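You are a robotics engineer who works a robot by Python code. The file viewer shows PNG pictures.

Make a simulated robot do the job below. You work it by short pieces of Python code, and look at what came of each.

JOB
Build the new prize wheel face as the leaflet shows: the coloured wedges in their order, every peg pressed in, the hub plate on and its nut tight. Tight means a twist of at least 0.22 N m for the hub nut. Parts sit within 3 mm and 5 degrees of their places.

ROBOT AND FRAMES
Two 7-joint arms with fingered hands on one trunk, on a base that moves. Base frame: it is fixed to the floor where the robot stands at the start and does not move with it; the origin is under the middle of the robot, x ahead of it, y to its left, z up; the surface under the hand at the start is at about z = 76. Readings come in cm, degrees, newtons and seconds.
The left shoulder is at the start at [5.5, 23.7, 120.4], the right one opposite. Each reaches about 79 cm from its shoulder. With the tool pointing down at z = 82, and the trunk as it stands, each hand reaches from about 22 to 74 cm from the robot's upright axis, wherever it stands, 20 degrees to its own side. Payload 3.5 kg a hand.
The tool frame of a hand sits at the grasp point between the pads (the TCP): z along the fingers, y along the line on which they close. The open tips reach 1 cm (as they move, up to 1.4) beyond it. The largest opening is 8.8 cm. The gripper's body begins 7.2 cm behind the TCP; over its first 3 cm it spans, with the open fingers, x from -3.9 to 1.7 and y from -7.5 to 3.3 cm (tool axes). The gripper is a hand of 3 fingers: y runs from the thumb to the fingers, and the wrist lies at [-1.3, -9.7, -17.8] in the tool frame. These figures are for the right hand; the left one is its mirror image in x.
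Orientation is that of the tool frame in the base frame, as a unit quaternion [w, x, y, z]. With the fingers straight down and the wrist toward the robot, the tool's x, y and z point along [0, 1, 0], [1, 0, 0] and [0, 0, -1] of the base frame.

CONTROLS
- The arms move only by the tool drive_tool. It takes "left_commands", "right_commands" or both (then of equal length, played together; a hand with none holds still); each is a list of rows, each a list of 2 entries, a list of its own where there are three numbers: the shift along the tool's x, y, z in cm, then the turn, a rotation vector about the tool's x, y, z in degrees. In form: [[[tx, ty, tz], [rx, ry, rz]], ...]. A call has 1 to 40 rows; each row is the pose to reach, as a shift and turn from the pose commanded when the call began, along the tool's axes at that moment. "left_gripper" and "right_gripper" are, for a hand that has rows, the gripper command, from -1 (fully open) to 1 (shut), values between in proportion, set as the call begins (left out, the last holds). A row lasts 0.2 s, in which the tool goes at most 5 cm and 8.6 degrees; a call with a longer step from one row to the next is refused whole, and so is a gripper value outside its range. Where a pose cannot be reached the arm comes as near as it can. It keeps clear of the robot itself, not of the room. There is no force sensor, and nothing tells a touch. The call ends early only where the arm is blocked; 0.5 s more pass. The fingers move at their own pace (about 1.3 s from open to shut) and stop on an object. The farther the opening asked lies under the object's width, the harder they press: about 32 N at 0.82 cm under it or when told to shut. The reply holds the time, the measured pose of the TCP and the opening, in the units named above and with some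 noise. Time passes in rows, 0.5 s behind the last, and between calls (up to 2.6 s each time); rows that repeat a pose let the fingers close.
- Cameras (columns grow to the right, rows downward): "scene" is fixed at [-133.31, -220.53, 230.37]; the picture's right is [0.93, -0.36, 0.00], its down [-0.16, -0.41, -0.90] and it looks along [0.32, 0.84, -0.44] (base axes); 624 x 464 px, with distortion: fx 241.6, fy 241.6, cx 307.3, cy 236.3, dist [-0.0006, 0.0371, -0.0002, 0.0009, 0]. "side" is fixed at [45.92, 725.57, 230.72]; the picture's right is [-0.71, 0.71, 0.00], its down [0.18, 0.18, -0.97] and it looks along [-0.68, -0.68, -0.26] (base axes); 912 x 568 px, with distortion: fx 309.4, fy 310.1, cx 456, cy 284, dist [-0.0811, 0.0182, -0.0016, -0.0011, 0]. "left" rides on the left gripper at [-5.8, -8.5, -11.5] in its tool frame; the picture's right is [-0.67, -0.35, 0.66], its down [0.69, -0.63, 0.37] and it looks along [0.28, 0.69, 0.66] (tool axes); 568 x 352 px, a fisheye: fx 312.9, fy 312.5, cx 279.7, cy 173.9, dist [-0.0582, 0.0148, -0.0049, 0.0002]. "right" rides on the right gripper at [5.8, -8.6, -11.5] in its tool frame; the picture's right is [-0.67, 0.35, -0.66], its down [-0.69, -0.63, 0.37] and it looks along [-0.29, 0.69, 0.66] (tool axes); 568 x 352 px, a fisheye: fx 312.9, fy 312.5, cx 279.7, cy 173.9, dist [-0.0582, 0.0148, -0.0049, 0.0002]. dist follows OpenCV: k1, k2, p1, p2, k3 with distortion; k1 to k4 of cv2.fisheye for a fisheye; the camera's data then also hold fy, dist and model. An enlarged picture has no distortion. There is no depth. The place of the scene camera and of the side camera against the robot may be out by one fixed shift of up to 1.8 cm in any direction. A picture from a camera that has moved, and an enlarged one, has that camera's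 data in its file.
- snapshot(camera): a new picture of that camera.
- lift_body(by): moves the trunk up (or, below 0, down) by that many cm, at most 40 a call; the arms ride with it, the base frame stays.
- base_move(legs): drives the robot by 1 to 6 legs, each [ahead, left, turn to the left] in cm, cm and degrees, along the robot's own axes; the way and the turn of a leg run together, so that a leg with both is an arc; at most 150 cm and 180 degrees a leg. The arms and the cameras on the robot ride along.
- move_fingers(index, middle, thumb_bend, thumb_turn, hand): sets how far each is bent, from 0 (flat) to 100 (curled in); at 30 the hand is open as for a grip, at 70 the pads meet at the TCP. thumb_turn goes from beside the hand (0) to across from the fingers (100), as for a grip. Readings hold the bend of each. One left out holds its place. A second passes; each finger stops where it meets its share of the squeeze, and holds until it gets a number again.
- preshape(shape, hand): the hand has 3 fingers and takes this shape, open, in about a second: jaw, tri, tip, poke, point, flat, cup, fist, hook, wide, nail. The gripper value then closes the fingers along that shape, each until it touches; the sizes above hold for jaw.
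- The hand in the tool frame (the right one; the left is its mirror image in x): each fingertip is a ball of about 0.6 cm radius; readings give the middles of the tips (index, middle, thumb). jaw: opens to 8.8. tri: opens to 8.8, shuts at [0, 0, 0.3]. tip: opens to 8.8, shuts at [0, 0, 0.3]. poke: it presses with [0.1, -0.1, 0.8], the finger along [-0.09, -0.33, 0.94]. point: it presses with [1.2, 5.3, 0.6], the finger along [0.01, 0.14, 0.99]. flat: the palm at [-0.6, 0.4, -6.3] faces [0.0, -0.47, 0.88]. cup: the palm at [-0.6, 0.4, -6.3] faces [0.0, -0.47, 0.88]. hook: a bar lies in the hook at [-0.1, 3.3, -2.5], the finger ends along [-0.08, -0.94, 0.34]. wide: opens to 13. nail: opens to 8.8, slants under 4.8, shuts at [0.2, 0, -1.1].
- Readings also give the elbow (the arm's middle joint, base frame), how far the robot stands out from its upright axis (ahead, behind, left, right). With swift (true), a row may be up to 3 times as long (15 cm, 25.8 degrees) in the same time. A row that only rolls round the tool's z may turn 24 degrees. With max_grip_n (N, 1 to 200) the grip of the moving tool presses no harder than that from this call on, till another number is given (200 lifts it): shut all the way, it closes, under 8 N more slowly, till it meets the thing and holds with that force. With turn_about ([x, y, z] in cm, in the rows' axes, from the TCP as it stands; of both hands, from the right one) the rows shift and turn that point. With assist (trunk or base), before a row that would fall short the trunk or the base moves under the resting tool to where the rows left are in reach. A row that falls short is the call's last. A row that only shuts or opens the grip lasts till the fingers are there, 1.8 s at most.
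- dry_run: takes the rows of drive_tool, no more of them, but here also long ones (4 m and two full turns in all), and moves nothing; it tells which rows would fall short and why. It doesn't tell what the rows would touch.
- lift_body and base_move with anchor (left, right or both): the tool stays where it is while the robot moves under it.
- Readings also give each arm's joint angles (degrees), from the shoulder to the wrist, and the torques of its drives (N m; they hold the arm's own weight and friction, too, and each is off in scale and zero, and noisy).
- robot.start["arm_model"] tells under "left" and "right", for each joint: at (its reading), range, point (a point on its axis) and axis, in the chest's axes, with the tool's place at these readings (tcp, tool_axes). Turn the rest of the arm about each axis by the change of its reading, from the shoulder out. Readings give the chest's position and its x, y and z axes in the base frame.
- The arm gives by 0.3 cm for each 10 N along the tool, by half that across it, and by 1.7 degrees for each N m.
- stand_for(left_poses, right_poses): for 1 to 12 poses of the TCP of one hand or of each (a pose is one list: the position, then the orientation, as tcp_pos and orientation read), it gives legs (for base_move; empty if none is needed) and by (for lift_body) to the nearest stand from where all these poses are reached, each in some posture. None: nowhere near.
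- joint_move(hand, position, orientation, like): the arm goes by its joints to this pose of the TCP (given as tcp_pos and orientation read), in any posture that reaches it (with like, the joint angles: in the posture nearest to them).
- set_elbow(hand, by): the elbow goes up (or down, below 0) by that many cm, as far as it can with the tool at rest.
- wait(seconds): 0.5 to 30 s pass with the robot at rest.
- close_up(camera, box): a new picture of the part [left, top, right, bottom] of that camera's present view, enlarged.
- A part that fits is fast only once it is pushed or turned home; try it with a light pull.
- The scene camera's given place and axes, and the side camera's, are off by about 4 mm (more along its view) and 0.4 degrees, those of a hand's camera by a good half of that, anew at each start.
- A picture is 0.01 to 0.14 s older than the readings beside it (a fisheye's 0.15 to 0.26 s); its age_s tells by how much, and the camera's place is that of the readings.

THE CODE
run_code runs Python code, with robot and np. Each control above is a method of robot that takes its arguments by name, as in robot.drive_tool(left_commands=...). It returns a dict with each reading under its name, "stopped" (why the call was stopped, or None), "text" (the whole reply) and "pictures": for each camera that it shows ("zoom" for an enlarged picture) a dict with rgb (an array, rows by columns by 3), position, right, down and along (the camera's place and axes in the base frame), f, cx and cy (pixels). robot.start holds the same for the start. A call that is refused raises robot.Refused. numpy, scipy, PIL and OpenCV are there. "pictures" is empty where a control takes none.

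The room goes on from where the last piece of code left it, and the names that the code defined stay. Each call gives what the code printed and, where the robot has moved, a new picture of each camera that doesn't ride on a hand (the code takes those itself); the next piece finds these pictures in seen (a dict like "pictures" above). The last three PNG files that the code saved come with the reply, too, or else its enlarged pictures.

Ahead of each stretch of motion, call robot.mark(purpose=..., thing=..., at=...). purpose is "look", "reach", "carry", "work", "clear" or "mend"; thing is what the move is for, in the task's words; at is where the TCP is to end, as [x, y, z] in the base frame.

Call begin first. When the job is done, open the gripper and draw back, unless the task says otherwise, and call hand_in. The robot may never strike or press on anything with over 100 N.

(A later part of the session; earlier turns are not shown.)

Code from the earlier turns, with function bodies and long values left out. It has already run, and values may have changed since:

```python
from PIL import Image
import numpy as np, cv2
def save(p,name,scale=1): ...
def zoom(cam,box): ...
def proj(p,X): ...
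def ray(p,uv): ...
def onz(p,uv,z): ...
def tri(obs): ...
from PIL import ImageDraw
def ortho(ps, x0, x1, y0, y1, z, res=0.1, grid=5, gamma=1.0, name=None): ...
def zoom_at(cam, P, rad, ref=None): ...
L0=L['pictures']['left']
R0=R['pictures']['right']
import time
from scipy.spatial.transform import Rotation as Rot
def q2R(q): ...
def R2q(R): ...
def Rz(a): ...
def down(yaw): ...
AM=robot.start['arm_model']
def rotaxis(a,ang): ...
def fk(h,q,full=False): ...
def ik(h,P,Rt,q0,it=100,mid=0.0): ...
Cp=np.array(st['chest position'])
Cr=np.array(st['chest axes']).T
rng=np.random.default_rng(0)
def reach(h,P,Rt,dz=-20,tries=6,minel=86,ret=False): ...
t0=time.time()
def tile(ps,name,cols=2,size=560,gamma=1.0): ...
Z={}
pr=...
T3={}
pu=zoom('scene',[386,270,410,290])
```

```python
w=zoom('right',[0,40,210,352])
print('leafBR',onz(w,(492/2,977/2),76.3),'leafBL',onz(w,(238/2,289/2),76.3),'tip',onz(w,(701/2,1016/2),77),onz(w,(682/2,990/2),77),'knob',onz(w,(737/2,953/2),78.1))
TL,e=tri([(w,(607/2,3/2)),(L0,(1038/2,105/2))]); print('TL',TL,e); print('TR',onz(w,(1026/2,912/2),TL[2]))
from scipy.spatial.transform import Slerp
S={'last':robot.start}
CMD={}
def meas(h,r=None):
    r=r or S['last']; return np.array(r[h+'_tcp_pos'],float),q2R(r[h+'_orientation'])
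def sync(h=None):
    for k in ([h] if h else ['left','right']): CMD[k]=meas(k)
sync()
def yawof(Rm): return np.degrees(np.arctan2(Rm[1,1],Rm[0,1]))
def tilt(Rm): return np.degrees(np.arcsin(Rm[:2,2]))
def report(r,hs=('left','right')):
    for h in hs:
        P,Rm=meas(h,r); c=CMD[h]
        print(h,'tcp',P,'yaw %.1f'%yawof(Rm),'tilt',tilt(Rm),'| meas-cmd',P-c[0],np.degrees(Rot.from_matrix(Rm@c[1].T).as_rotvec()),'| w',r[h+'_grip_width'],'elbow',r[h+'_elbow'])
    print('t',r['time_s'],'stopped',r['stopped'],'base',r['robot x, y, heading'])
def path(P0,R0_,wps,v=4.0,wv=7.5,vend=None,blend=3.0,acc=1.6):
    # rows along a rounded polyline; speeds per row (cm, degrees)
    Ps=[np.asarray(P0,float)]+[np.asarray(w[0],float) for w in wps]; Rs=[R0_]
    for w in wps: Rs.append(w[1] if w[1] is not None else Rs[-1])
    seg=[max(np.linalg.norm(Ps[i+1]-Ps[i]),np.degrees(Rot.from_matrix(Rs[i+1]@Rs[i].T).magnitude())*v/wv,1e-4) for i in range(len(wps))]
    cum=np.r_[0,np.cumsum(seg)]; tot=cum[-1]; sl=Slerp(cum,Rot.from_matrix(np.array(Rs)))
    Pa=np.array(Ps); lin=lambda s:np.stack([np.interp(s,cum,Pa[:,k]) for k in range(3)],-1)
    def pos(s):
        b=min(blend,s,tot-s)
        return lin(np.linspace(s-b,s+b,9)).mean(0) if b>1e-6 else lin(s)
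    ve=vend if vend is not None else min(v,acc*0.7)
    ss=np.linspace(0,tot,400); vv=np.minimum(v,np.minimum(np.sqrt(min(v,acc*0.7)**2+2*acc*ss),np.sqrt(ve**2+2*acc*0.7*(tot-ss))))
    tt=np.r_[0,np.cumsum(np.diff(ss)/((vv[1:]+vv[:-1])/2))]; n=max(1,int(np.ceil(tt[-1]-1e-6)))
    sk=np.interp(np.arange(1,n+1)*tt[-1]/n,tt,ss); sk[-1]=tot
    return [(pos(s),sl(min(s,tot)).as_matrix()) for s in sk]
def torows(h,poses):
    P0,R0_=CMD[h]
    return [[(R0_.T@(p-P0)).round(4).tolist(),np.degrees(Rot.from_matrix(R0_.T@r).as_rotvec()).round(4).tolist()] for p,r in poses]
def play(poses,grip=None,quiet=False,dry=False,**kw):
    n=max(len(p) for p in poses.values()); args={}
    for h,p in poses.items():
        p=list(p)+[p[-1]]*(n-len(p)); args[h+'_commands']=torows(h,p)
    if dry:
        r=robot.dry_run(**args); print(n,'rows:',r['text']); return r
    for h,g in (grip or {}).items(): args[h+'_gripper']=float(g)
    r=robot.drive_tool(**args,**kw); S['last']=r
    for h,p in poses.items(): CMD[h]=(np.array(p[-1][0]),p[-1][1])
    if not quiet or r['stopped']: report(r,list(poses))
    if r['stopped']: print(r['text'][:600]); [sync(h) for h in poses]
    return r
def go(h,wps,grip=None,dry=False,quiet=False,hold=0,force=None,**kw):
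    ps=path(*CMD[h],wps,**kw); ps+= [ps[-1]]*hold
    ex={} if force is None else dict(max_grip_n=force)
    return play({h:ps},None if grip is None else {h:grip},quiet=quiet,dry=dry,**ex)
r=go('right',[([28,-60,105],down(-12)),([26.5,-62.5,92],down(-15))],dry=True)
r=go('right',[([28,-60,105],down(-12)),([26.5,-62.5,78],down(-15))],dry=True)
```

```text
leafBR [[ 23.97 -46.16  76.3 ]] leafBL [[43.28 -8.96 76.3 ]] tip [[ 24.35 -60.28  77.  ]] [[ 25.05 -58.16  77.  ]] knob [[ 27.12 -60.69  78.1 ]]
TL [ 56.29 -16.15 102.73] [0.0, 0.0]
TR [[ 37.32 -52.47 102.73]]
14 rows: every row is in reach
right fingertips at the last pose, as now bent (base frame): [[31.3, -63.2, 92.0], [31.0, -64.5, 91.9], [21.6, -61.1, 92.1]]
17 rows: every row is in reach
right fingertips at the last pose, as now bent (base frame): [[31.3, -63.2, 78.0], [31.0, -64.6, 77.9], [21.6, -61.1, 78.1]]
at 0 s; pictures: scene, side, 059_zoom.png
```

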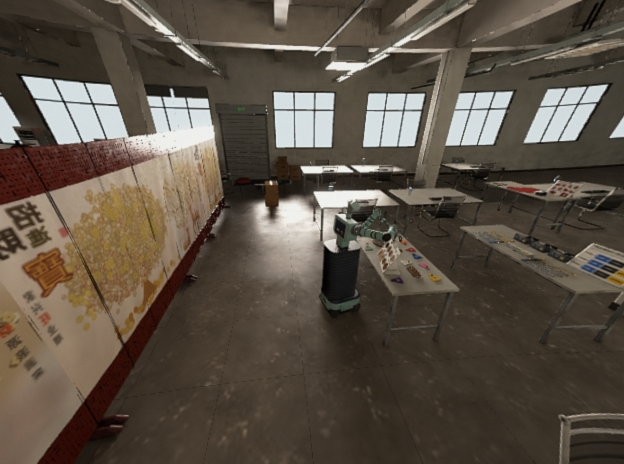

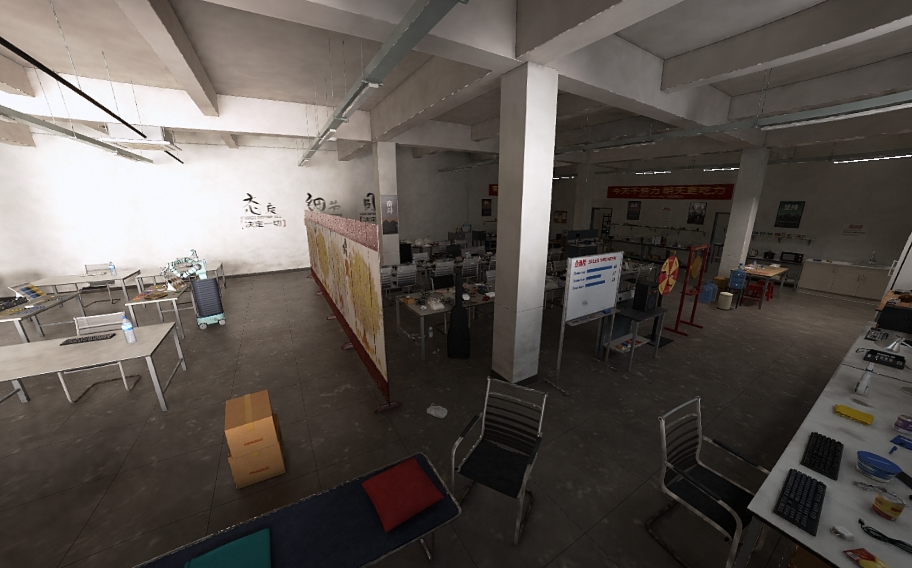

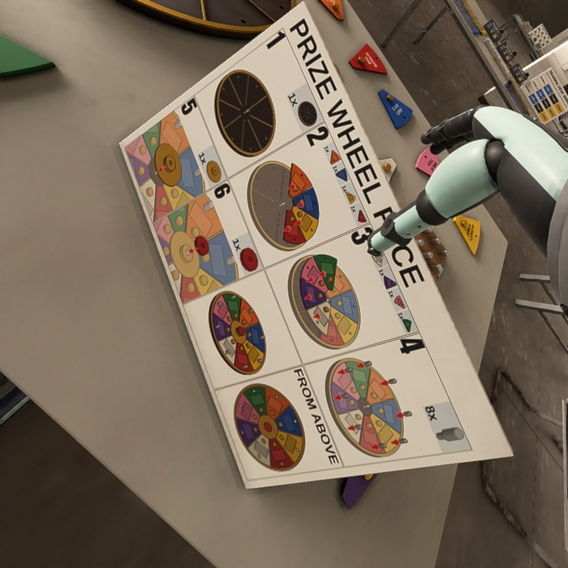

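```python
robot.mark(purpose='reach',thing='purple wedge',at=[27.1,-60.7,78])
r=go('right',[([43,-41,109.5],down(-3)),([27.5,-61.5,108.5],down(-13)),([27,-61,88],down(-15))],grip=0.15)
print(r['right_fingertips'],r['right_bend'],r['right_joint angles'],r['chest position'],r['pictures'].keys())
def snap(c): return robot.snapshot(camera=c)['pictures'][c]
p=snap('right'); save(p,'o1.png',2)
P1=zoom_at('right',[30,-62,77],7.5,p); save(P1,'o2.png',1.6)
```

```text
right tcp [ 27.03 -60.94  88.12] yaw -14.5 tilt [0. 0.] | meas-cmd [0.03 0.06 0.12] [0.   0.   0.46] | w 3.62 elbow [0.79, -52.42, 128.81]
t 4.4 stopped None base [-0.05, -0.26, -0.1]
[[0.52, 2.35, 0.36], [-0.93, 2.44, 0.31], [0.01, -2.5, 0.3]] [53.0, 53.0, 54.0, 100.0] [85.9, 121.2, -137.3, 104.3, 121.2, 0.7, -18.8] [-0.07, -0.35, 119.87] dict_keys([])
at 4 s; pictures: scene, side, o1.png, o2.png
```

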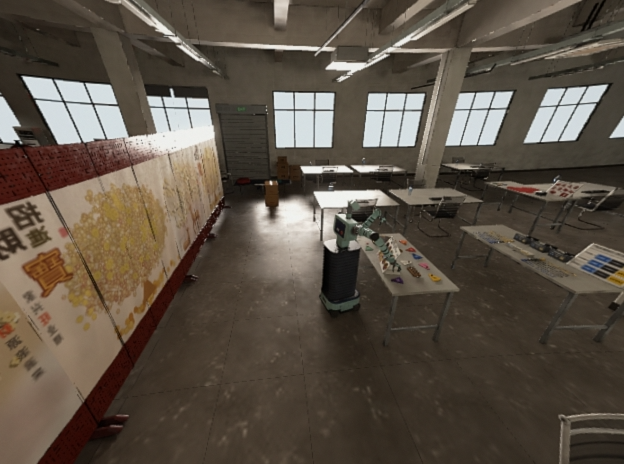

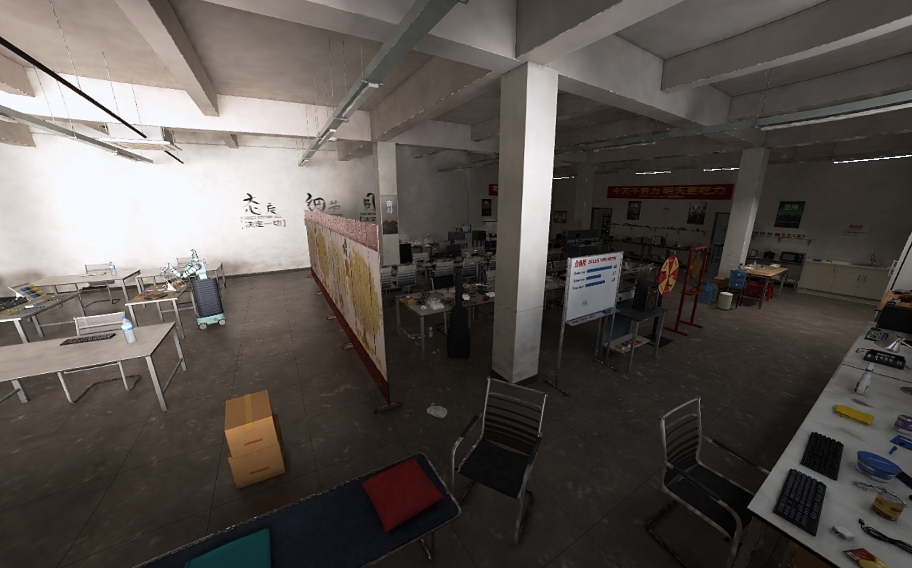

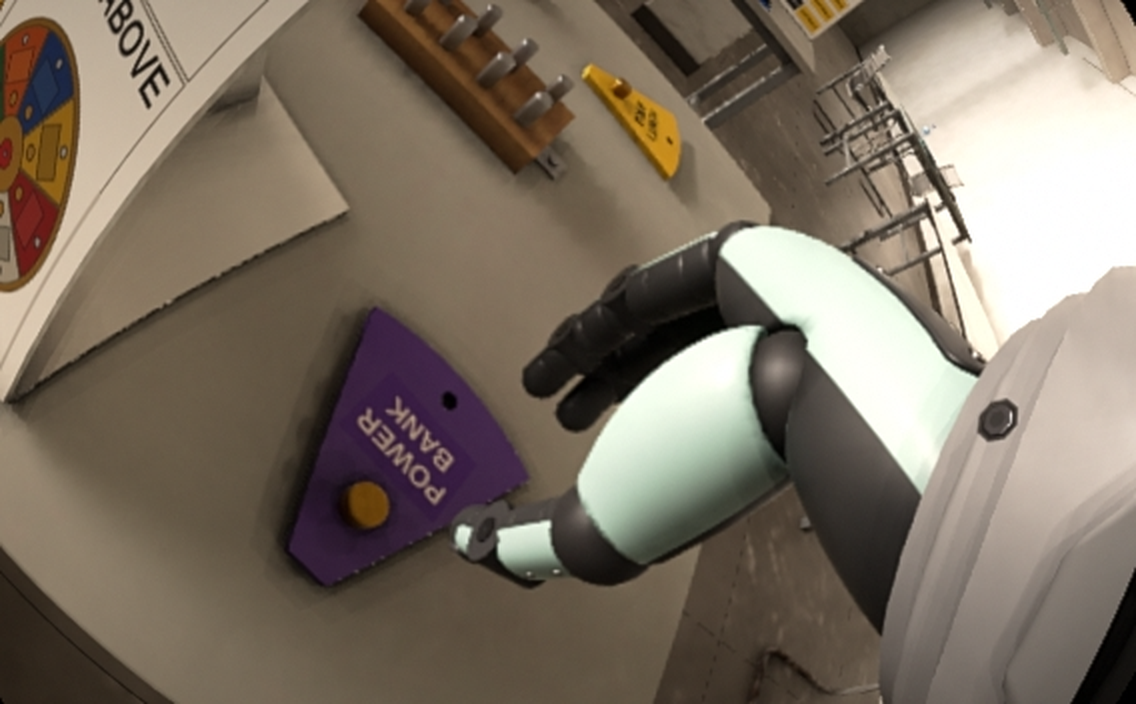

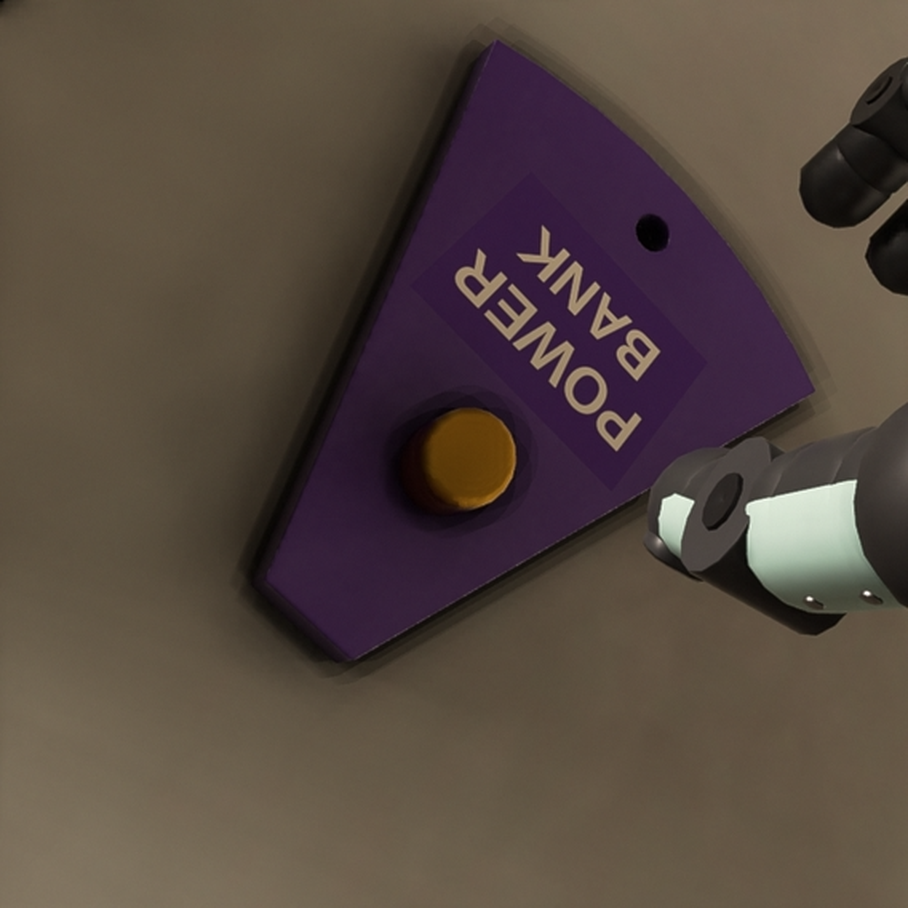

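```python
pts=dict(A=(498,40),B=(815,390),a=(264,580),b=(350,660),hole=(652,232))
W={k:onz(P1,np.array(v)/1.6,77.05)[0] for k,v in pts.items()}
W['knob']=onz(P1,np.array((470,459))/1.6,78.2)[0]
for k in W: print(k,W[k])
g=lambda a,b:np.linalg.norm((W[a]-W[b])[:2])
print('AB',g('A','B'),'ab',g('a','b'),'aA',g('a','A'),g('b','B'),'hk',g('hole','knob'))
print('knob dia',np.linalg.norm(onz(P1,np.array((470,408))/1.6,78.2)-onz(P1,np.array((470,510))/1.6,78.2)))
print(tri([(w,(701/2,1016/2)),(P1,np.array((350,660))/1.6)]))
print(tri([(w,(682/2,990/2)),(P1,np.array((264,580))/1.6)]))
print(tri([(R0,(361/2,10/2)),(p,(0,0))]) if 0 else '')
# stereo on the yellow wedge and the pegs for heights
Y1=zoom_at('right',[70,-71,77],8,p); G1=zoom_at('right',[57,-56,79],10,p)
tile([Y1,G1],'o1.png',size=568)
```

```text
A [ 36.73 -58.45  77.05]
B [ 32.87 -68.59  77.05]
a [ 25.04 -58.74  77.05]
b [ 24.34 -60.58  77.05]
hole [ 34.42 -63.34  77.05]
knob [ 27.77 -60.86  78.2 ]
AB 10.85554042713119 ab 1.968782552692971 aA 11.685755409771463 11.706581953871352 hk 7.107305075863015
knob dia 1.7834263594591573
(array([ 24.31, -60.59,  76.75]), [0.11, 0.11])
(array([ 25.  , -58.7 ,  76.55]), [0.21, 0.21])
at 4 s; pictures: o1.png
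```

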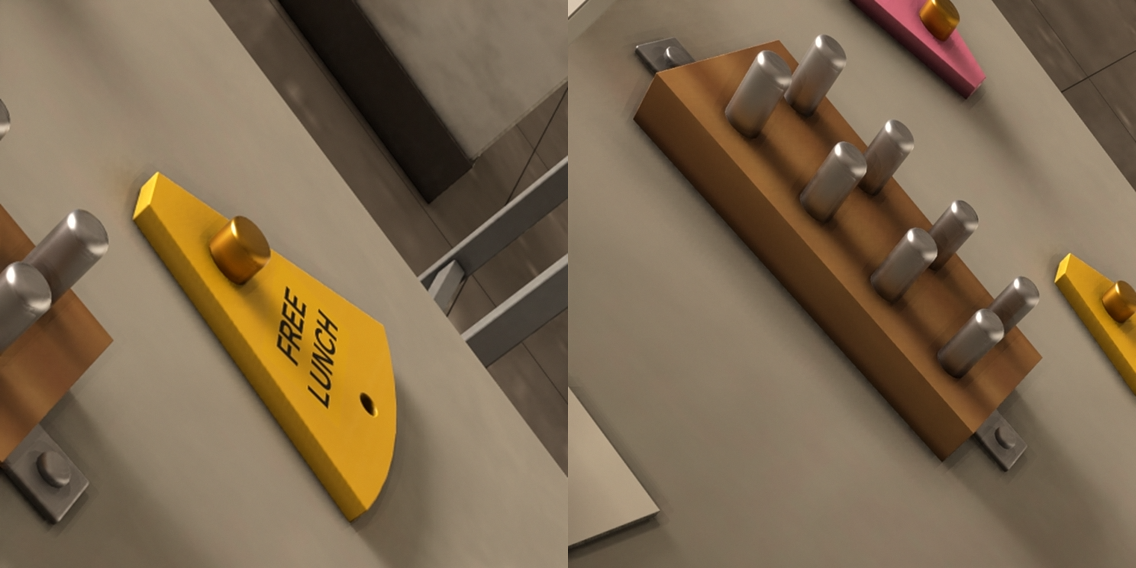

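```python
from scipy.optimize import least_squares
from scipy.ndimage import map_coordinates, gaussian_filter1d
def lab(p):
    if 'lab' not in p:
        a=cv2.cvtColor(p['rgb'].astype(np.float32)/255,cv2.COLOR_RGB2Lab); p['lab']=cv2.GaussianBlur(a,(0,0),0.7)
    return p['lab']
def seg(a,b,n,m=0.04):
    a=np.array(a,float);b=np.array(b,float); t=np.linspace(m,1-m,n)[:,None]; d=(b-a)/np.linalg.norm(b-a)
    return a+t*(b-a),np.tile([d[1],-d[0]],(n,1))      # outward normal for a counter-clockwise outline
def arc(c,r,a0,a1,n,sign=1):
    t=np.radians(np.linspace(a0,a1,n,endpoint=(abs(a1-a0)<359))); N=np.stack([np.cos(t),np.sin(t)],-1)
    return np.array(c)+r*N,N*sign
def E(PN,z,kind,w=1.0,tag=''):
    # kind: 'top' (always seen), 'sil' (only where the wall faces away), 'foot' (only where the wall faces the camera)
    P,N=PN; n=len(P)
    return dict(P=np.c_[P,np.full(n,z)],N=np.c_[N,np.zeros(n)],kind=np.array([kind]*n),w=np.full(n,w),tag=np.array([tag]*n))
def cat(es): return {k:np.concatenate([e[k] for e in es]) for k in es[0]}
WG=dict(R=14.9,g=0.24,xi=3.1,xh=13.5,rh=0.37,xk=6.4,rk=0.9,hk=1.2,th=0.8)
def wedge_outline(g):
    s,c=np.sin(np.pi/8),np.cos(np.pi/8); t=np.sqrt(g['R']**2-g['g']**2)
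    A=np.array([t*c+g['g']*s,t*s-g['g']*c]); a=np.array([g['xi'],g['xi']*s/c-g['g']/c]); f=np.array([1,-1])
    return A,A*f,a,a*f
def wedge_model(g=None):
    g=g or WG; A,B,a,b=wedge_outline(g); an=np.degrees(np.arctan2(A[1],A[0]))
    out=[seg(b,B,30),arc((0,0),g['R'],-an+1,an-1,30),seg(A,a,30),seg(a,b,8,0.12)]
    es=[E(o,0,'top',1,'out') for o in out]+[E(o,-g['th'],'foot',0.3,'foot') for o in out]
    es+=[E(arc((g['xh'],0),g['rh'],0,360,24,-1),0,'top',1,'hole'),E(arc((g['xk'],0),g['rk'],0,360,30),g['hk'],'sil',0.5,'knob')]
    return cat(es)
def place(M,t,Rm):
    o=dict(M); o['P']=M['P']@Rm.T+t; o['N']=M['N']@Rm.T; o['U']=Rm[:,2]; return o
def find_edges(p,M,win,ok=None,thr=0.8):
    P,N=M['P'],M['N']; facing=((p['position']-P)*N).sum(1)>0
    use=(M['kind']=='top')|((M['kind']=='sil')&~facing)|((M['kind']=='foot')&facing)
    uv=proj(p,P); T=np.cross(M['U'],N); t=proj(p,P+0.02*T)-uv; t/=np.linalg.norm(t,axis=1,keepdims=True)+1e-12
    n=np.stack([t[:,1],-t[:,0]],-1); sg=np.sign(((proj(p,P+0.02*N)-uv)*n).sum(1)); n*=sg[:,None]
    h,w_=p['rgb'].shape[:2]; mg=win+3
    use&=(uv[:,0]>mg)&(uv[:,0]<w_-mg)&(uv[:,1]>mg)&(uv[:,1]<h-mg)&((P-p['position'])@p['along']>1)
    if 'mask' in p:
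        ii=np.clip(uv.round().astype(int),0,[w_-1,h-1]); use&=~p['mask'][ii[:,1],ii[:,0]]
    if ok is not None: use&=ok(p,M)
    idx=np.where(use)[0]
    if len(idx)==0: return idx,np.zeros((0,2)),np.zeros((0,2)),np.zeros(0)
    s=np.arange(-win-2,win+2.01,0.5); Lb=lab(p); prof=0
    for k in(-1.5,0,1.5):
        q=uv[idx,None,:]+s[None,:,None]*n[idx,None,:]+k*t[idx,None,:]
        prof=prof+np.stack([map_coordinates(Lb[...,c],[q[...,1],q[...,0]],order=1,mode='nearest') for c in range(3)],-1)/3
    G=np.linalg.norm(gaussian_filter1d(prof,1.5,axis=1,order=1),axis=2)*2
    pk=np.zeros_like(G); pk[:,1:-1]=G[:,1:-1]*((G[:,1:-1]>=G[:,:-2])&(G[:,1:-1]>G[:,2:]))
    sc=np.sqrt(pk)*np.exp(-0.5*(s/(0.8*win))**2)*(np.abs(s)<=win); j=sc.argmax(1); ar=np.arange(len(idx)); j=np.clip(j,1,len(s)-2)
    a,b,c=G[ar,j-1],G[ar,j],G[ar,j+1]; off=s[j]+0.5*np.clip(0.5*(a-c)/(a-2*b+c-1e-9),-1,1)
    good=(pk[ar,j]>thr)
    wt=M['w'][idx]*np.minimum(1,b/2.5)*np.where(facing[idx]&(M['kind'][idx]=='top'),0.6,1)
    return idx[good],(uv[idx]+off[:,None]*n[idx])[good],n[idx][good],wt[good]
def fit(views,model,x0,wins=(10,6,4,3),prior=None,ok=None,verbose=True):
    # model(x,i) -> placed edge model for view i
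    x=np.array(x0,float)
    for win in wins:
        ms=[find_edges(p,model(x,i),win,ok) for i,p in enumerate(views)]
        def res(x):
            o=[((proj(p,model(x,i)['P'][m[0]])-m[1])*m[2]).sum(1)*m[3] for i,(p,m) in enumerate(zip(views,ms)) if len(m[0])]
            return np.concatenate(o)
        for rep in range(3):
            e=res(x); wr=1/np.sqrt(1+(e/max(0.5,win/5))**2)
            x=least_squares(lambda x:np.r_[res(x)*wr,prior(x) if prior else []],x,x_scale='jac').x
    e=res(x)
    if verbose: print('fit n',[len(m[0]) for m in ms],'median |e| px %.2f'%np.median(np.abs(e)),'in 1px %.2f'%np.mean(np.abs(e)<1))
    return x
def overlay(p,Ms,scale=1.6,gamma=0.75,cols=((0,255,255),(255,0,255),(0,255,0))):
    a=((p['rgb']/255.)**gamma*255).astype(np.uint8); I=Image.fromarray(a); I=I.resize((int(I.width*scale),int(I.height*scale)),Image.LANCZOS); d=ImageDraw.Draw(I)
    for M,c in zip(Ms if isinstance(Ms,list) else [Ms],cols):
        facing=((p['position']-M['P'])*M['N']).sum(1)>0
        use=(M['kind']=='top')|((M['kind']=='sil')&~facing)|((M['kind']=='foot')&facing)
        for u,v in (proj(p,M['P'][use])+0.5)*scale-0.5:
            if abs(u)<5000 and abs(v)<5000: d.ellipse([u-1,v-1,u+1,v+1],fill=c)
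    return I
def wedge_at(knob,ang,z,g=None,M=None):
    g=g or WG; Rm=Rz(ang); return place(M or wedge_model(g),np.array([knob[0],knob[1],z])-Rm@[g['xk'],0,0],Rm)
r=go('right',[([27.75,-60.75,81],down(-15))])
p=snap('right'); P2=zoom_at('right',[30.5,-62,77],7.5,p)
keys=['R','g','xi','rh','xk','rk','hk']
def mod(x,i):
    g=dict(WG); g.update(zip(keys,x[4:])); return wedge_at(x[:2],x[2],x[3],g)
x0=[27.77,-60.86,-20.6,76.95]+[WG[k] for k in keys]
x=fit([P1,P2],mod,x0,prior=lambda x:(x-x0)*0.3); print(x[:4],dict(zip(keys,x[4:].round(3))))
tile([overlay(P1,mod(x,0)),overlay(P2,mod(x,1))],'o1.png',size=800)
```

```text
right tcp [ 27.65 -60.55  81.2 ] yaw -15.1 tilt [0.02 0.16] | meas-cmd [-0.1  0.2  0.2] [ 0.16 -0.02 -0.11] | w 3.62 elbow [9.63, -53.51, 126.05]
t 5.7 stopped None base [-0.05, -0.26, -0.1]
fit n [157, 126] median |e| px 0.25 in 1px 0.96
[ 28.11 -61.18 -20.63  76.21] {'R': np.float64(14.999), 'g': np.float64(0.079), 'xi': np.float64(2.711), 'rh': np.float64(0.455), 'xk': np.float64(6.203), 'rk': np.float64(0.88), 'hk': np.float64(1.148)}
at 6 s; pictures: scene, side, o1.png
```

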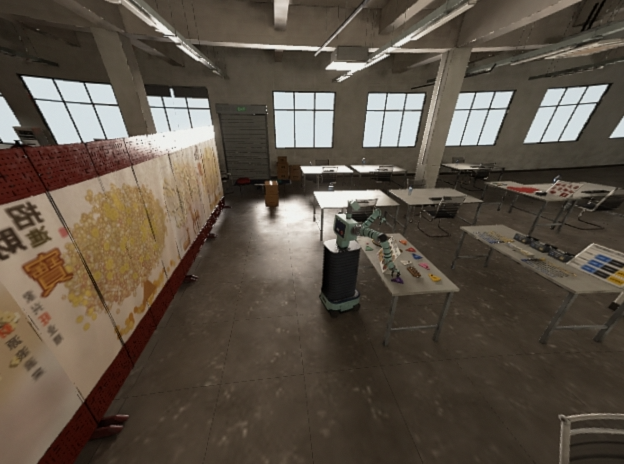

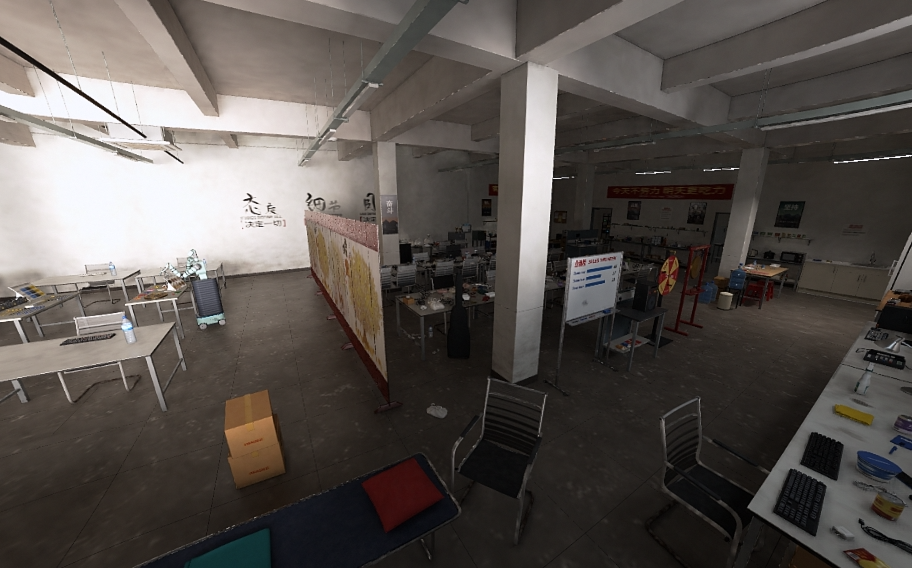

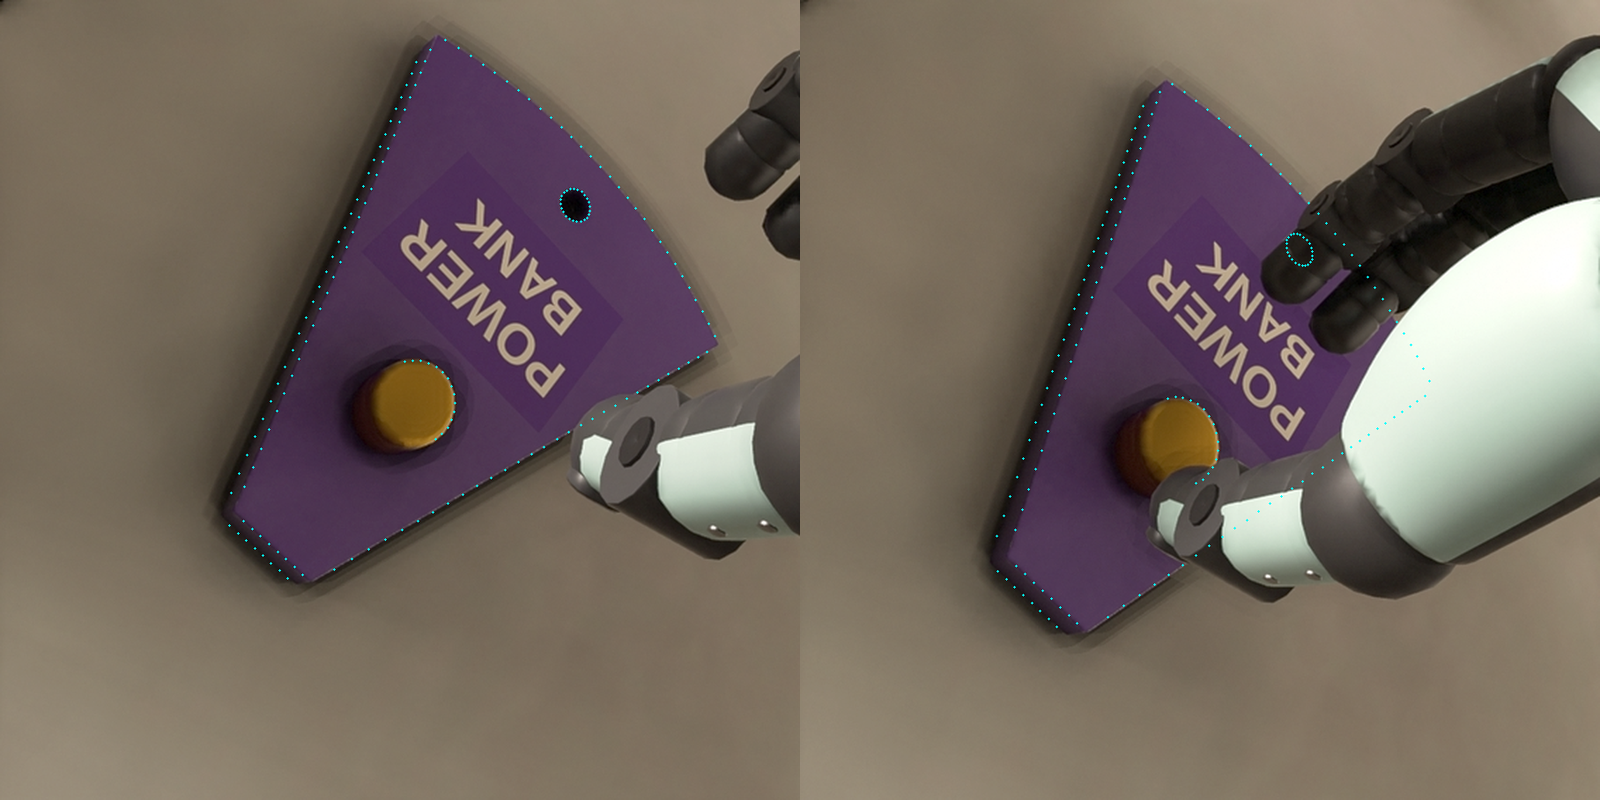

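```python
def camR(p): return np.stack([p['right'],p['down'],p['along']],1).astype(float)
def uncam(M,p,d):
    # true camera = given camera moved by d (cm, deg, camera axes); return the model as the given camera would have to see it
    Rc=camR(p); D=Rc@Rot.from_rotvec(np.radians(d[3:])).as_matrix()@np.linalg.inv(Rc); o=dict(M); c=np.asarray(p['position'],float)
    o['P']=(M['P']-(c+Rc@d[:3]))@D+c; o['N']=M['N']@D; o['U']=M['U']@D; return o
p=snap('right'); P3=zoom_at('right',[30.5,-62,77],7.5,p)
print(P2['position'],P3['position'],np.round(P2['along'],4).tolist(),np.round(P3['along'],4).tolist(),P3['age_s'])
views=[Z['Lred'],Z['Rred'],Z['Lblue'],Z['Rblue'],Z['Lgn'],P1,P2,Y1]
vo=[0,0,1,1,2,3,3,4]; vp=[0,1,0,1,0,2,3,2]; vc=[0,1,0,1,0,1,1,1]
# first guesses by each object
ob=[[87.2,-15.03,-12.3],[84.84,-27.78,-94],[0,0,0],[28.1,-61.18,-20.6],[0,0,0]]
WG.update(R=14.95,g=0.15,xi=2.85,rh=0.44,xk=6.3,rk=0.88,hk=1.15)
def guess(p,knob,hole,z=76.8):
    k=onz(p,knob,z+WG['hk'])[0]; h=onz(p,hole,z)[0]; return [k[0],k[1],np.degrees(np.arctan2(*(h-k)[[1,0]]))]
ob[2]=guess(Z['Lgn'],(780-568,491),(1032-568,461)); ob[4]=guess(Y1,(250,237),(369,404)); print(ob)
ind=[]
for i,v in enumerate(views):
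    xi=fit([v],lambda x,k:wedge_at(x[:2],x[2],x[3]),list(ob[vo[i]])+[76.8 if i not in(5,6) else 76.3],wins=(14,10,6,4,3)); print(i,xi); ind.append(xi)
tile([overlay(v,wedge_at(xi[:2],xi[2],xi[3]),1) for v,xi in zip(views,ind)],'o1.png',cols=4,size=420)
```

```text
[ 21.04 -52.79  92.72] [ 21.04 -52.79  92.72] [0.5948, -0.4545, -0.663] [0.5948, -0.4545, -0.663] 0.165
[[87.2, -15.03, -12.3], [84.84, -27.78, -94], [np.float64(42.432193350699286), np.float64(10.414094547113404), np.float64(-104.5430554372882)], [28.1, -61.18, -20.6], [np.float64(70.94990361190482), np.float64(-69.04924602084196), np.float64(-88.61027653757168)]]
fit n [205] median |e| px 0.18 in 1px 0.97
0 [ 87.83 -15.16 -12.08  76.42]
fit n [175] median |e| px 0.22 in 1px 0.99
1 [ 88.28 -14.78 -12.21  76.24]
fit n [175] median |e| px 0.24 in 1px 0.93
2 [ 85.4  -28.09 -93.25  76.59]
fit n [177] median |e| px 0.31 in 1px 0.93
3 [ 85.84 -27.76 -93.59  76.3 ]
fit n [122] median |e| px 0.19 in 1px 0.93
4 [  42.41   10.52 -104.19   76.65]
fit n [156] median |e| px 0.21 in 1px 0.99
5 [ 27.99 -61.03 -20.71  76.6 ]
fit n [123] median |e| px 0.24 in 1px 0.95
6 [ 28.   -61.08 -20.8   76.44]
fit n [172] median |e| px 0.31 in 1px 0.93
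7 [ 71.2  -69.2  -89.73  76.72]
at 6 s; pictures: o1.png
```

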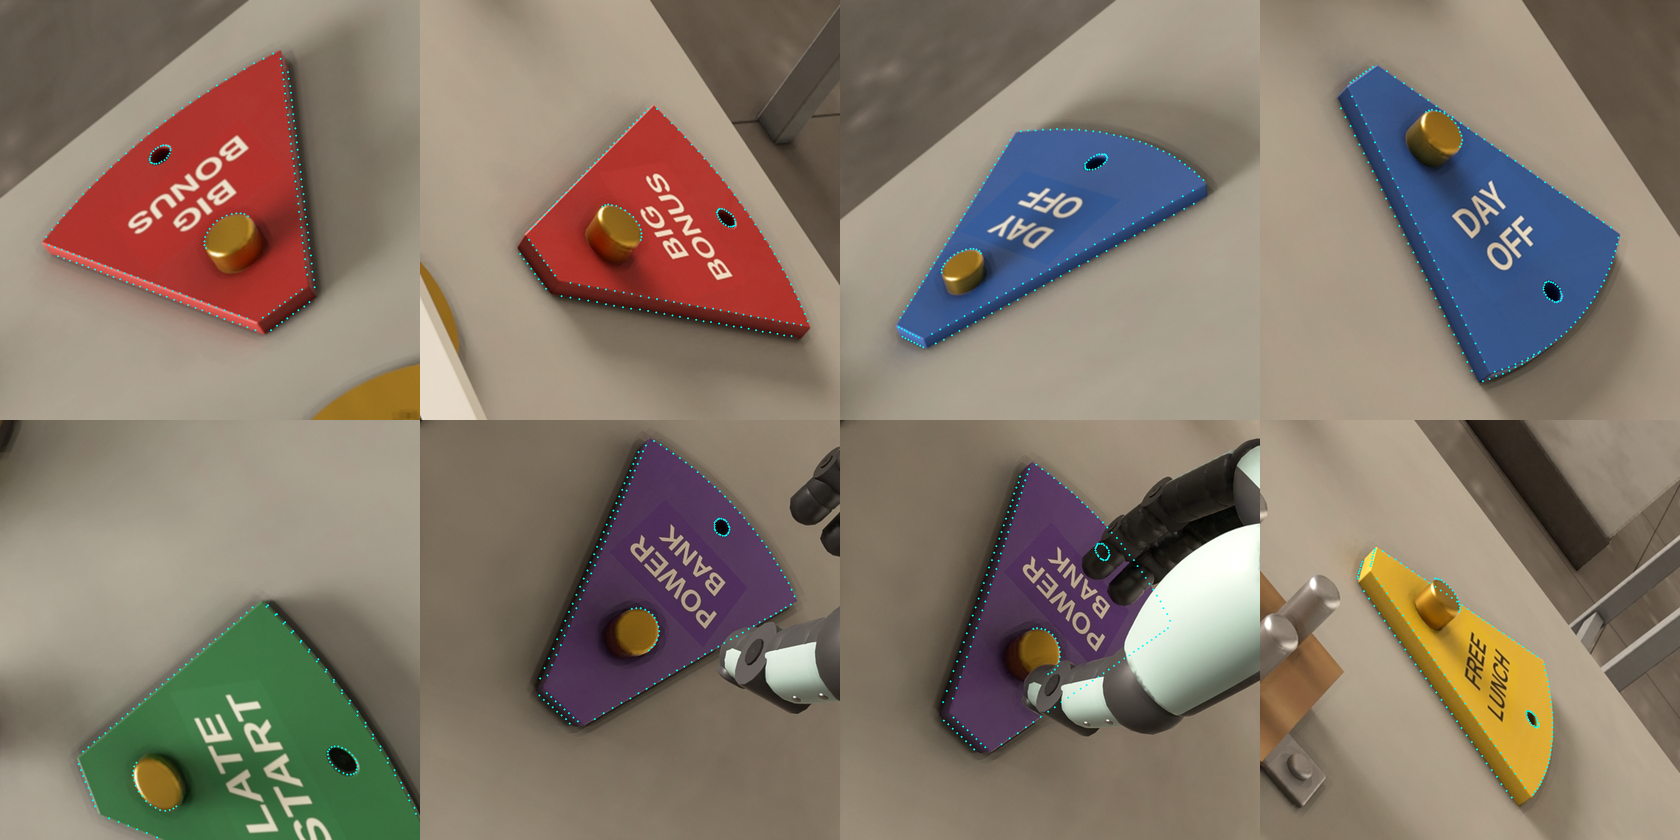

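```python
keys=['R','g','xi','rh','xk','rk','hk','th']
def unpack(x):
    return x[0],dict(zip(keys,x[1:9])),x[9:24].reshape(5,3),x[24:48].reshape(4,6),x[48:60].reshape(2,6)
indM=[wedge_at(xi[:2],xi[2],xi[3]) for xi in ind]
ms=[find_edges(v,M,3) for v,M in zip(views,indM)]
def mod(x,i):
    z,g,o,dp,dm=unpack(x); G=dict(WG); G.update(g)
    return uncam(wedge_at(o[vo[i],:2],o[vo[i],2],z,G),views[i],dp[vp[i]]+dm[vc[i]])
def prior(x):
    z,g,o,dp,dm=unpack(x)
    return np.r_[(dp/[.05,.05,.05,.15,.15,.15]).ravel(),(dm/[.15,.15,.25,.2,.2,.2]).ravel()]*1.5
def res(x): return np.concatenate([((proj(p,mod(x,i)['P'][m[0]])-m[1])*m[2]).sum(1)*m[3] for i,(p,m) in enumerate(zip(views,ms))])
x=np.r_[76.6,[WG[k] for k in keys],np.array([ind[i][:3] for i in(0,2,4,5,7)]).ravel(),np.zeros(36)]
wr=np.ones(len(res(x)))
for rep in range(4):
    sol=least_squares(lambda x:np.r_[res(x)*wr,prior(x)],x,x_scale='jac'); x=sol.x; e=res(x); wr=1/np.sqrt(1+(e/0.6)**2)
z,g,o,dp,dm=unpack(x); sd=np.sqrt(np.diag(np.linalg.inv(sol.jac.T@sol.jac)))*1.5
print(z,sd[0],{k:round(float(v),3) for k,v in g.items()},sd[1:9]);print(o);print(dp);print(dm); print(np.median(abs(e)))
```

```text
76.77803382279244 0.21188389670543933 {'R': 14.978, 'g': 0.197, 'xi': 2.976, 'rh': 0.43, 'xk': 6.388, 'rk': 0.867, 'hk': 1.129, 'th': 0.745} [0.01 0.02 0.05 0.01 0.04 0.02 0.03 0.02]
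[[  87.64  -14.9   -12.16]
 [  85.34  -27.75  -93.43]
 [  42.74   10.61 -104.3 ]
 [  27.77  -61.01  -20.64]
 [  70.7   -69.1   -89.72]]
[[-0.    0.01  0.01  0.04 -0.04  0.03]
 [ 0.01  0.   -0.01  0.07  0.03 -0.02]
 [-0.02  0.    0.05 -0.11 -0.09 -0.01]
 [ 0.01  0.   -0.04  0.03  0.04 -0.03]]
[[-0.01  0.05  0.29  0.08 -0.07  0.04]
 [ 0.08  0.05 -0.18 -0.02 -0.03 -0.11]]
0.1573202842615471
at 6 s; pictures: none, as the robot has not moved
```

```python
WG.update(R=14.98,g=0.2,xi=2.98,rh=0.43,xk=6.4,rk=0.87,hk=1.13,th=0.75)
r=go('right',[([27.86,-61.0,77.65],down(-15))],v=1.5,vend=0.5)
print(r['right_fingertips'],r['right_joint torques'])
p=snap('right'); P4=zoom_at('right',[30.5,-62,77],7.5,p); P5=zoom_at('right',[27.8,-61,77.5],3.5,p)
xi=fit([P4],lambda x,k:wedge_at(x[:2],x[2],x[3]),[28.0,-61.08,-20.8,76.44]); print(xi)
def tips(h,r=None):
    r=r or S['last']; P,Rm=meas(h,r); return np.array(r[h+'_fingertips'])@Rm.T+P
def drawballs(I,p,C,rad=0.6,scale=1.6):
    d=ImageDraw.Draw(I)
    for c in C:
        v=c-p['position']; v=v/np.linalg.norm(v); a=np.cross(v,[0,0,1]); a/=np.linalg.norm(a); b=np.cross(v,a)
        t=np.linspace(0,2*np.pi,40)[:,None]; uv=(proj(p,c+rad*(np.cos(t)*a+np.sin(t)*b))+0.5)*scale-0.5; d.line([tuple(u) for u in uv],fill=(255,255,0))
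    return I
M=wedge_at(xi[:2],xi[2],xi[3])
tile([overlay(P4,M),drawballs(overlay(P5,M,gamma=0.6),P5,tips('right'))],'o1.png',size=800)
```

```text
right tcp [ 27.78 -60.83  77.79] yaw -15.1 tilt [0.09 0.07] | meas-cmd [-0.08  0.17  0.14] [ 0.07 -0.09 -0.11] | w 3.62 elbow [11.99, -53.1, 123.4]
t 6.7 stopped None base [-0.05, -0.26, -0.1]
[[0.52, 2.35, 0.36], [-0.93, 2.44, 0.31], [0.01, -2.5, 0.3]] [4.45, 7.36, 0.65, -1.34, -0.02, 0.29, -0.17]
fit n [95] median |e| px 0.11 in 1px 0.98
[ 27.87 -61.04 -20.92  76.68]
at 7 s; pictures: scene, side, o1.png
```

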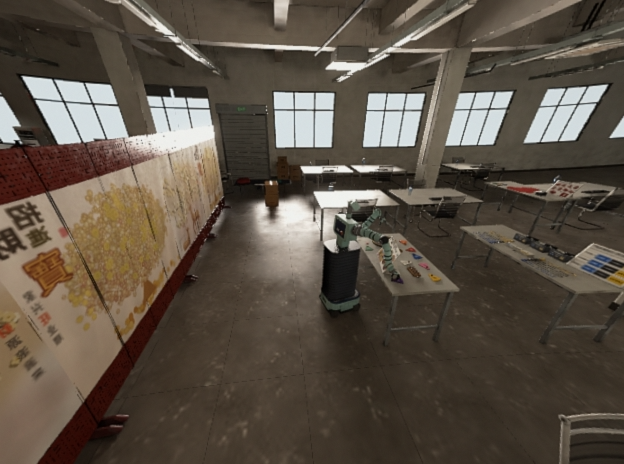

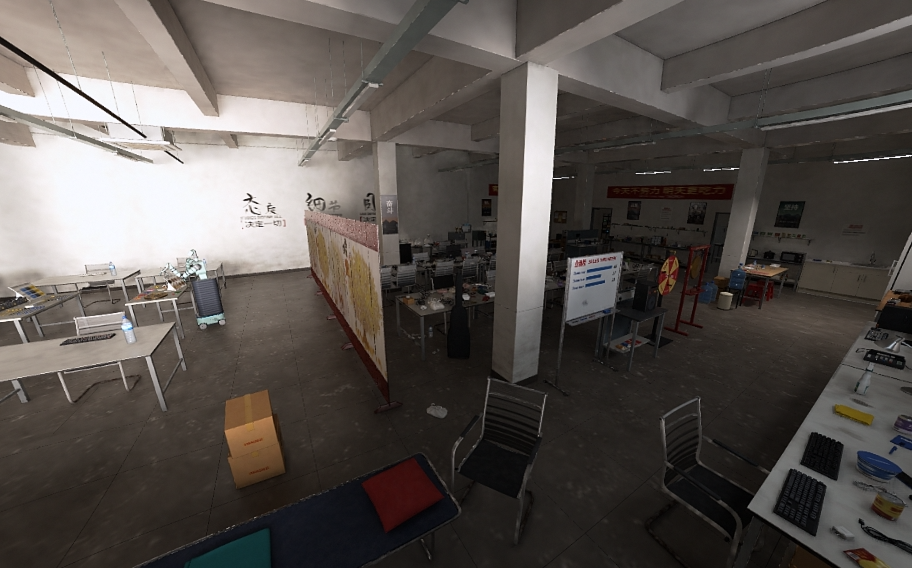

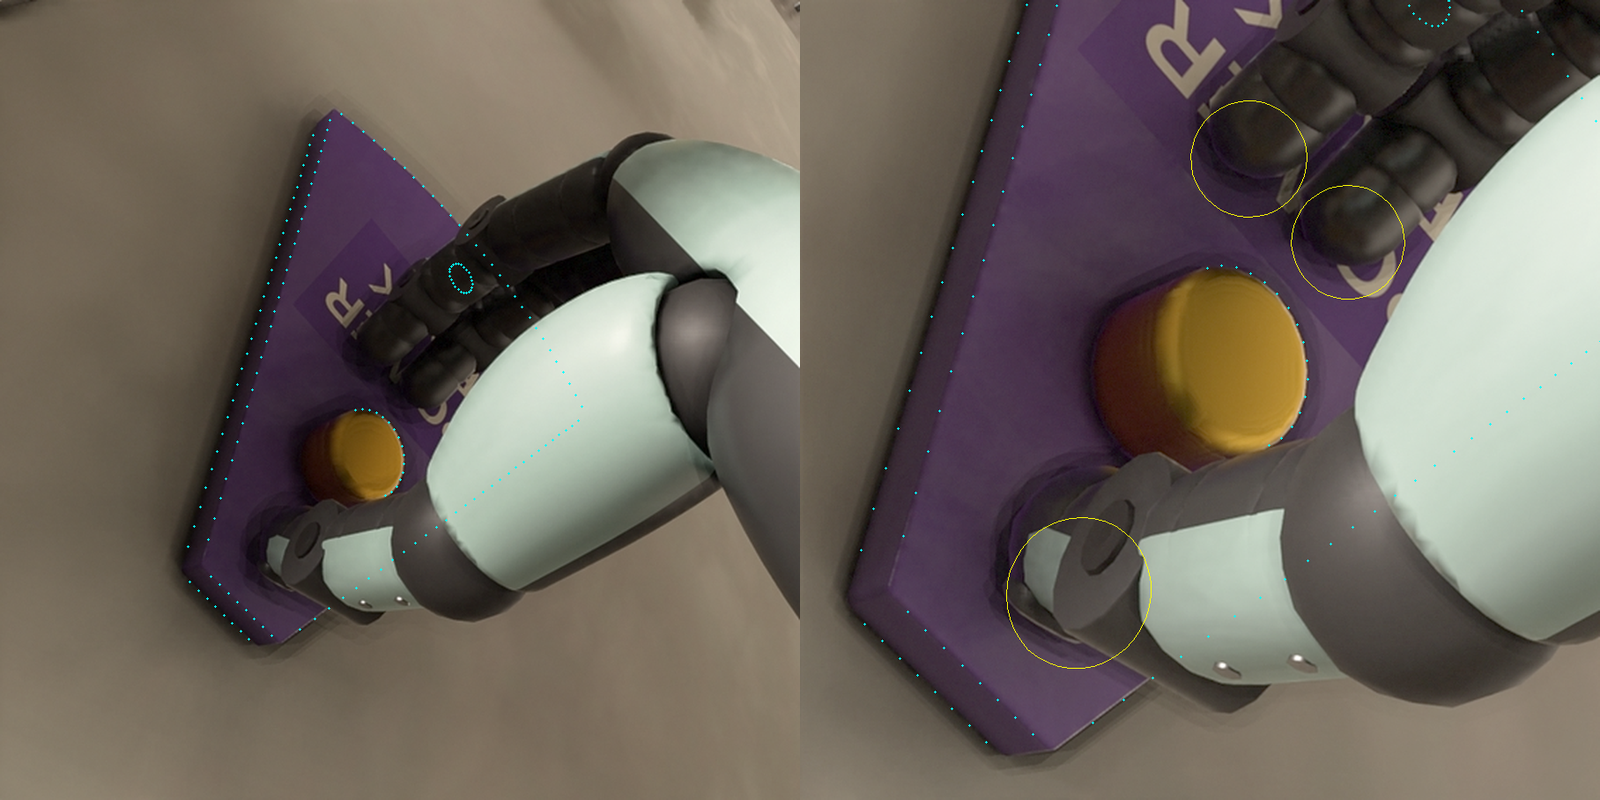

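```python
def rel(h,d,**kw): return go(h,[(CMD[h][0]+np.array(d,float),None)],**kw)
def close(h,force=20,g=1.0,n=1):
    return play({h:[CMD[h]]*n},{h:g},max_grip_n=force)
rel('right',[0,0,-0.22],quiet=True)
r=close('right',20)
print(r['right_fingertips'],r['right_bend'],r['right_joint torques'])
p=snap('right'); P6=zoom_at('right',[30.5,-62,77],7.5,p); P7=zoom_at('right',[27.8,-61,77.5],3.5,p)
xi=fit([P6],lambda x,k:wedge_at(x[:2],x[2],x[3]),xi); print(xi)
M=wedge_at(xi[:2],xi[2],xi[3])
tile([overlay(P6,M),drawballs(overlay(P7,M,gamma=0.6),P7,tips('right'))],'o1.png',size=700)
```

```text
right tcp [ 27.65 -60.78  77.89] yaw -15.1 tilt [-0.07  0.09] | meas-cmd [-0.21  0.22  0.46] [ 0.09  0.07 -0.11] | w 2.36 elbow [11.31, -53.02, 123.42]
t 7.8 stopped None base [-0.05, -0.26, -0.1]
[[0.55, 1.76, 0.33], [-0.84, 1.59, 0.37], [-0.05, -2.07, 0.31]] [60.0, 61.0, 59.0, 100.0] [4.69, 7.35, 0.96, -1.05, -0.11, 0.09, -0.14]
fit n [90] median |e| px 0.09 in 1px 0.93
[ 27.83 -60.96 -20.79  76.67]
at 8 s; pictures: scene, side, o1.png
```

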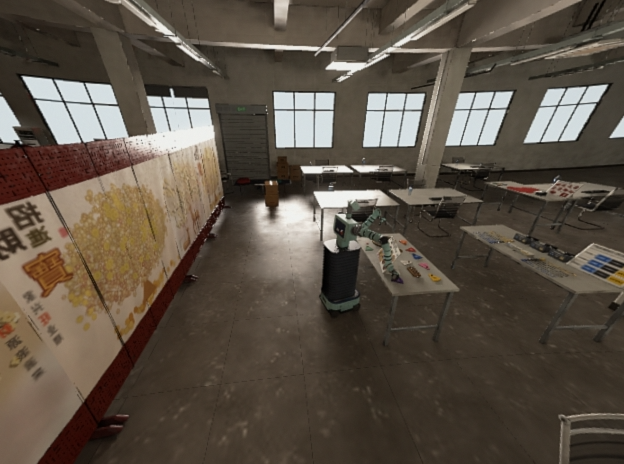

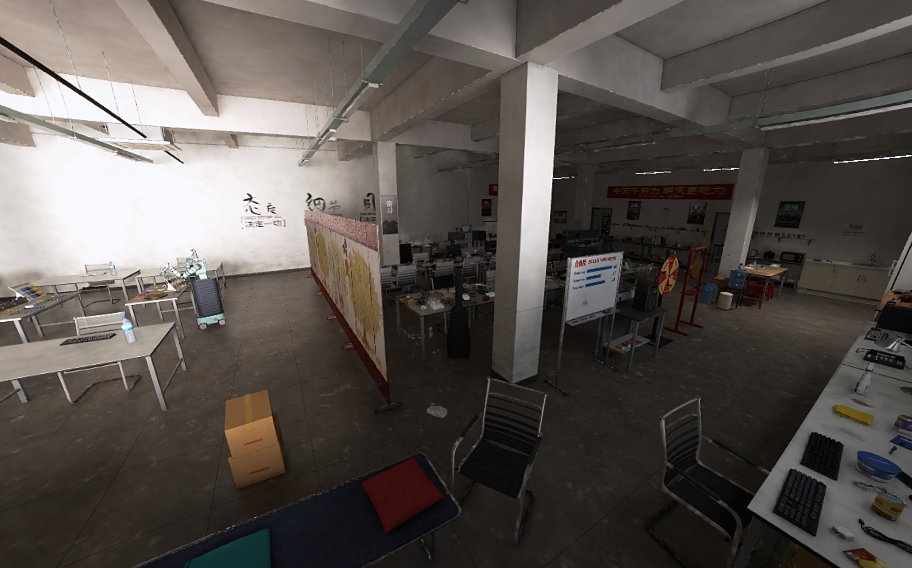

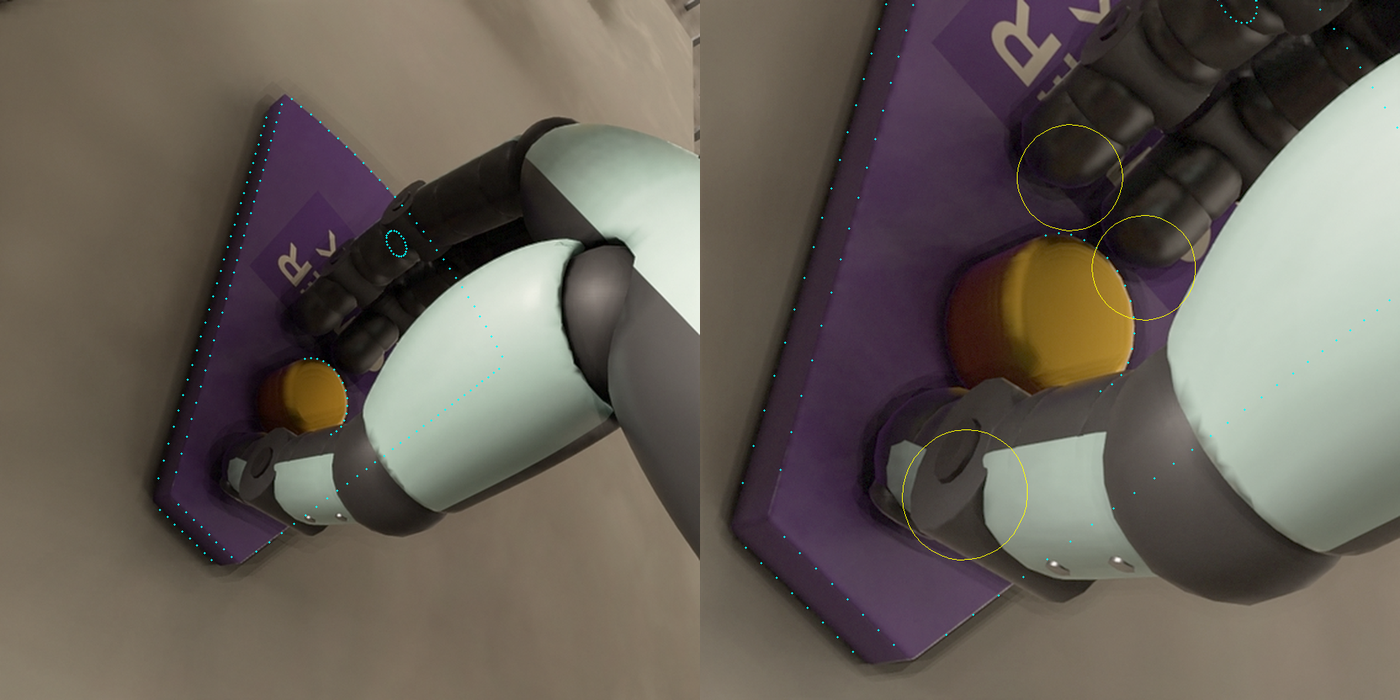

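```python
s=robot.snapshot(camera='right'); print(s.keys()); p=s['pictures']['right']; print(p['position'],P7['position'])
P8=zoom_at('right',[27.8,-61,77.5],3.5,p)
sc=zoom('scene',[390,266,406,284])
tile([drawballs(overlay(P8,M,gamma=0.6),P8,tips('right')),sc],'o1.png',size=700,gamma=0.8)
```

```text
dict_keys(['stopped', 'text', 'taken', 'pictures'])
[ 21.08 -52.93  89.36] [ 21.08 -52.93  89.36]
at 8 s; pictures: o1.png
```

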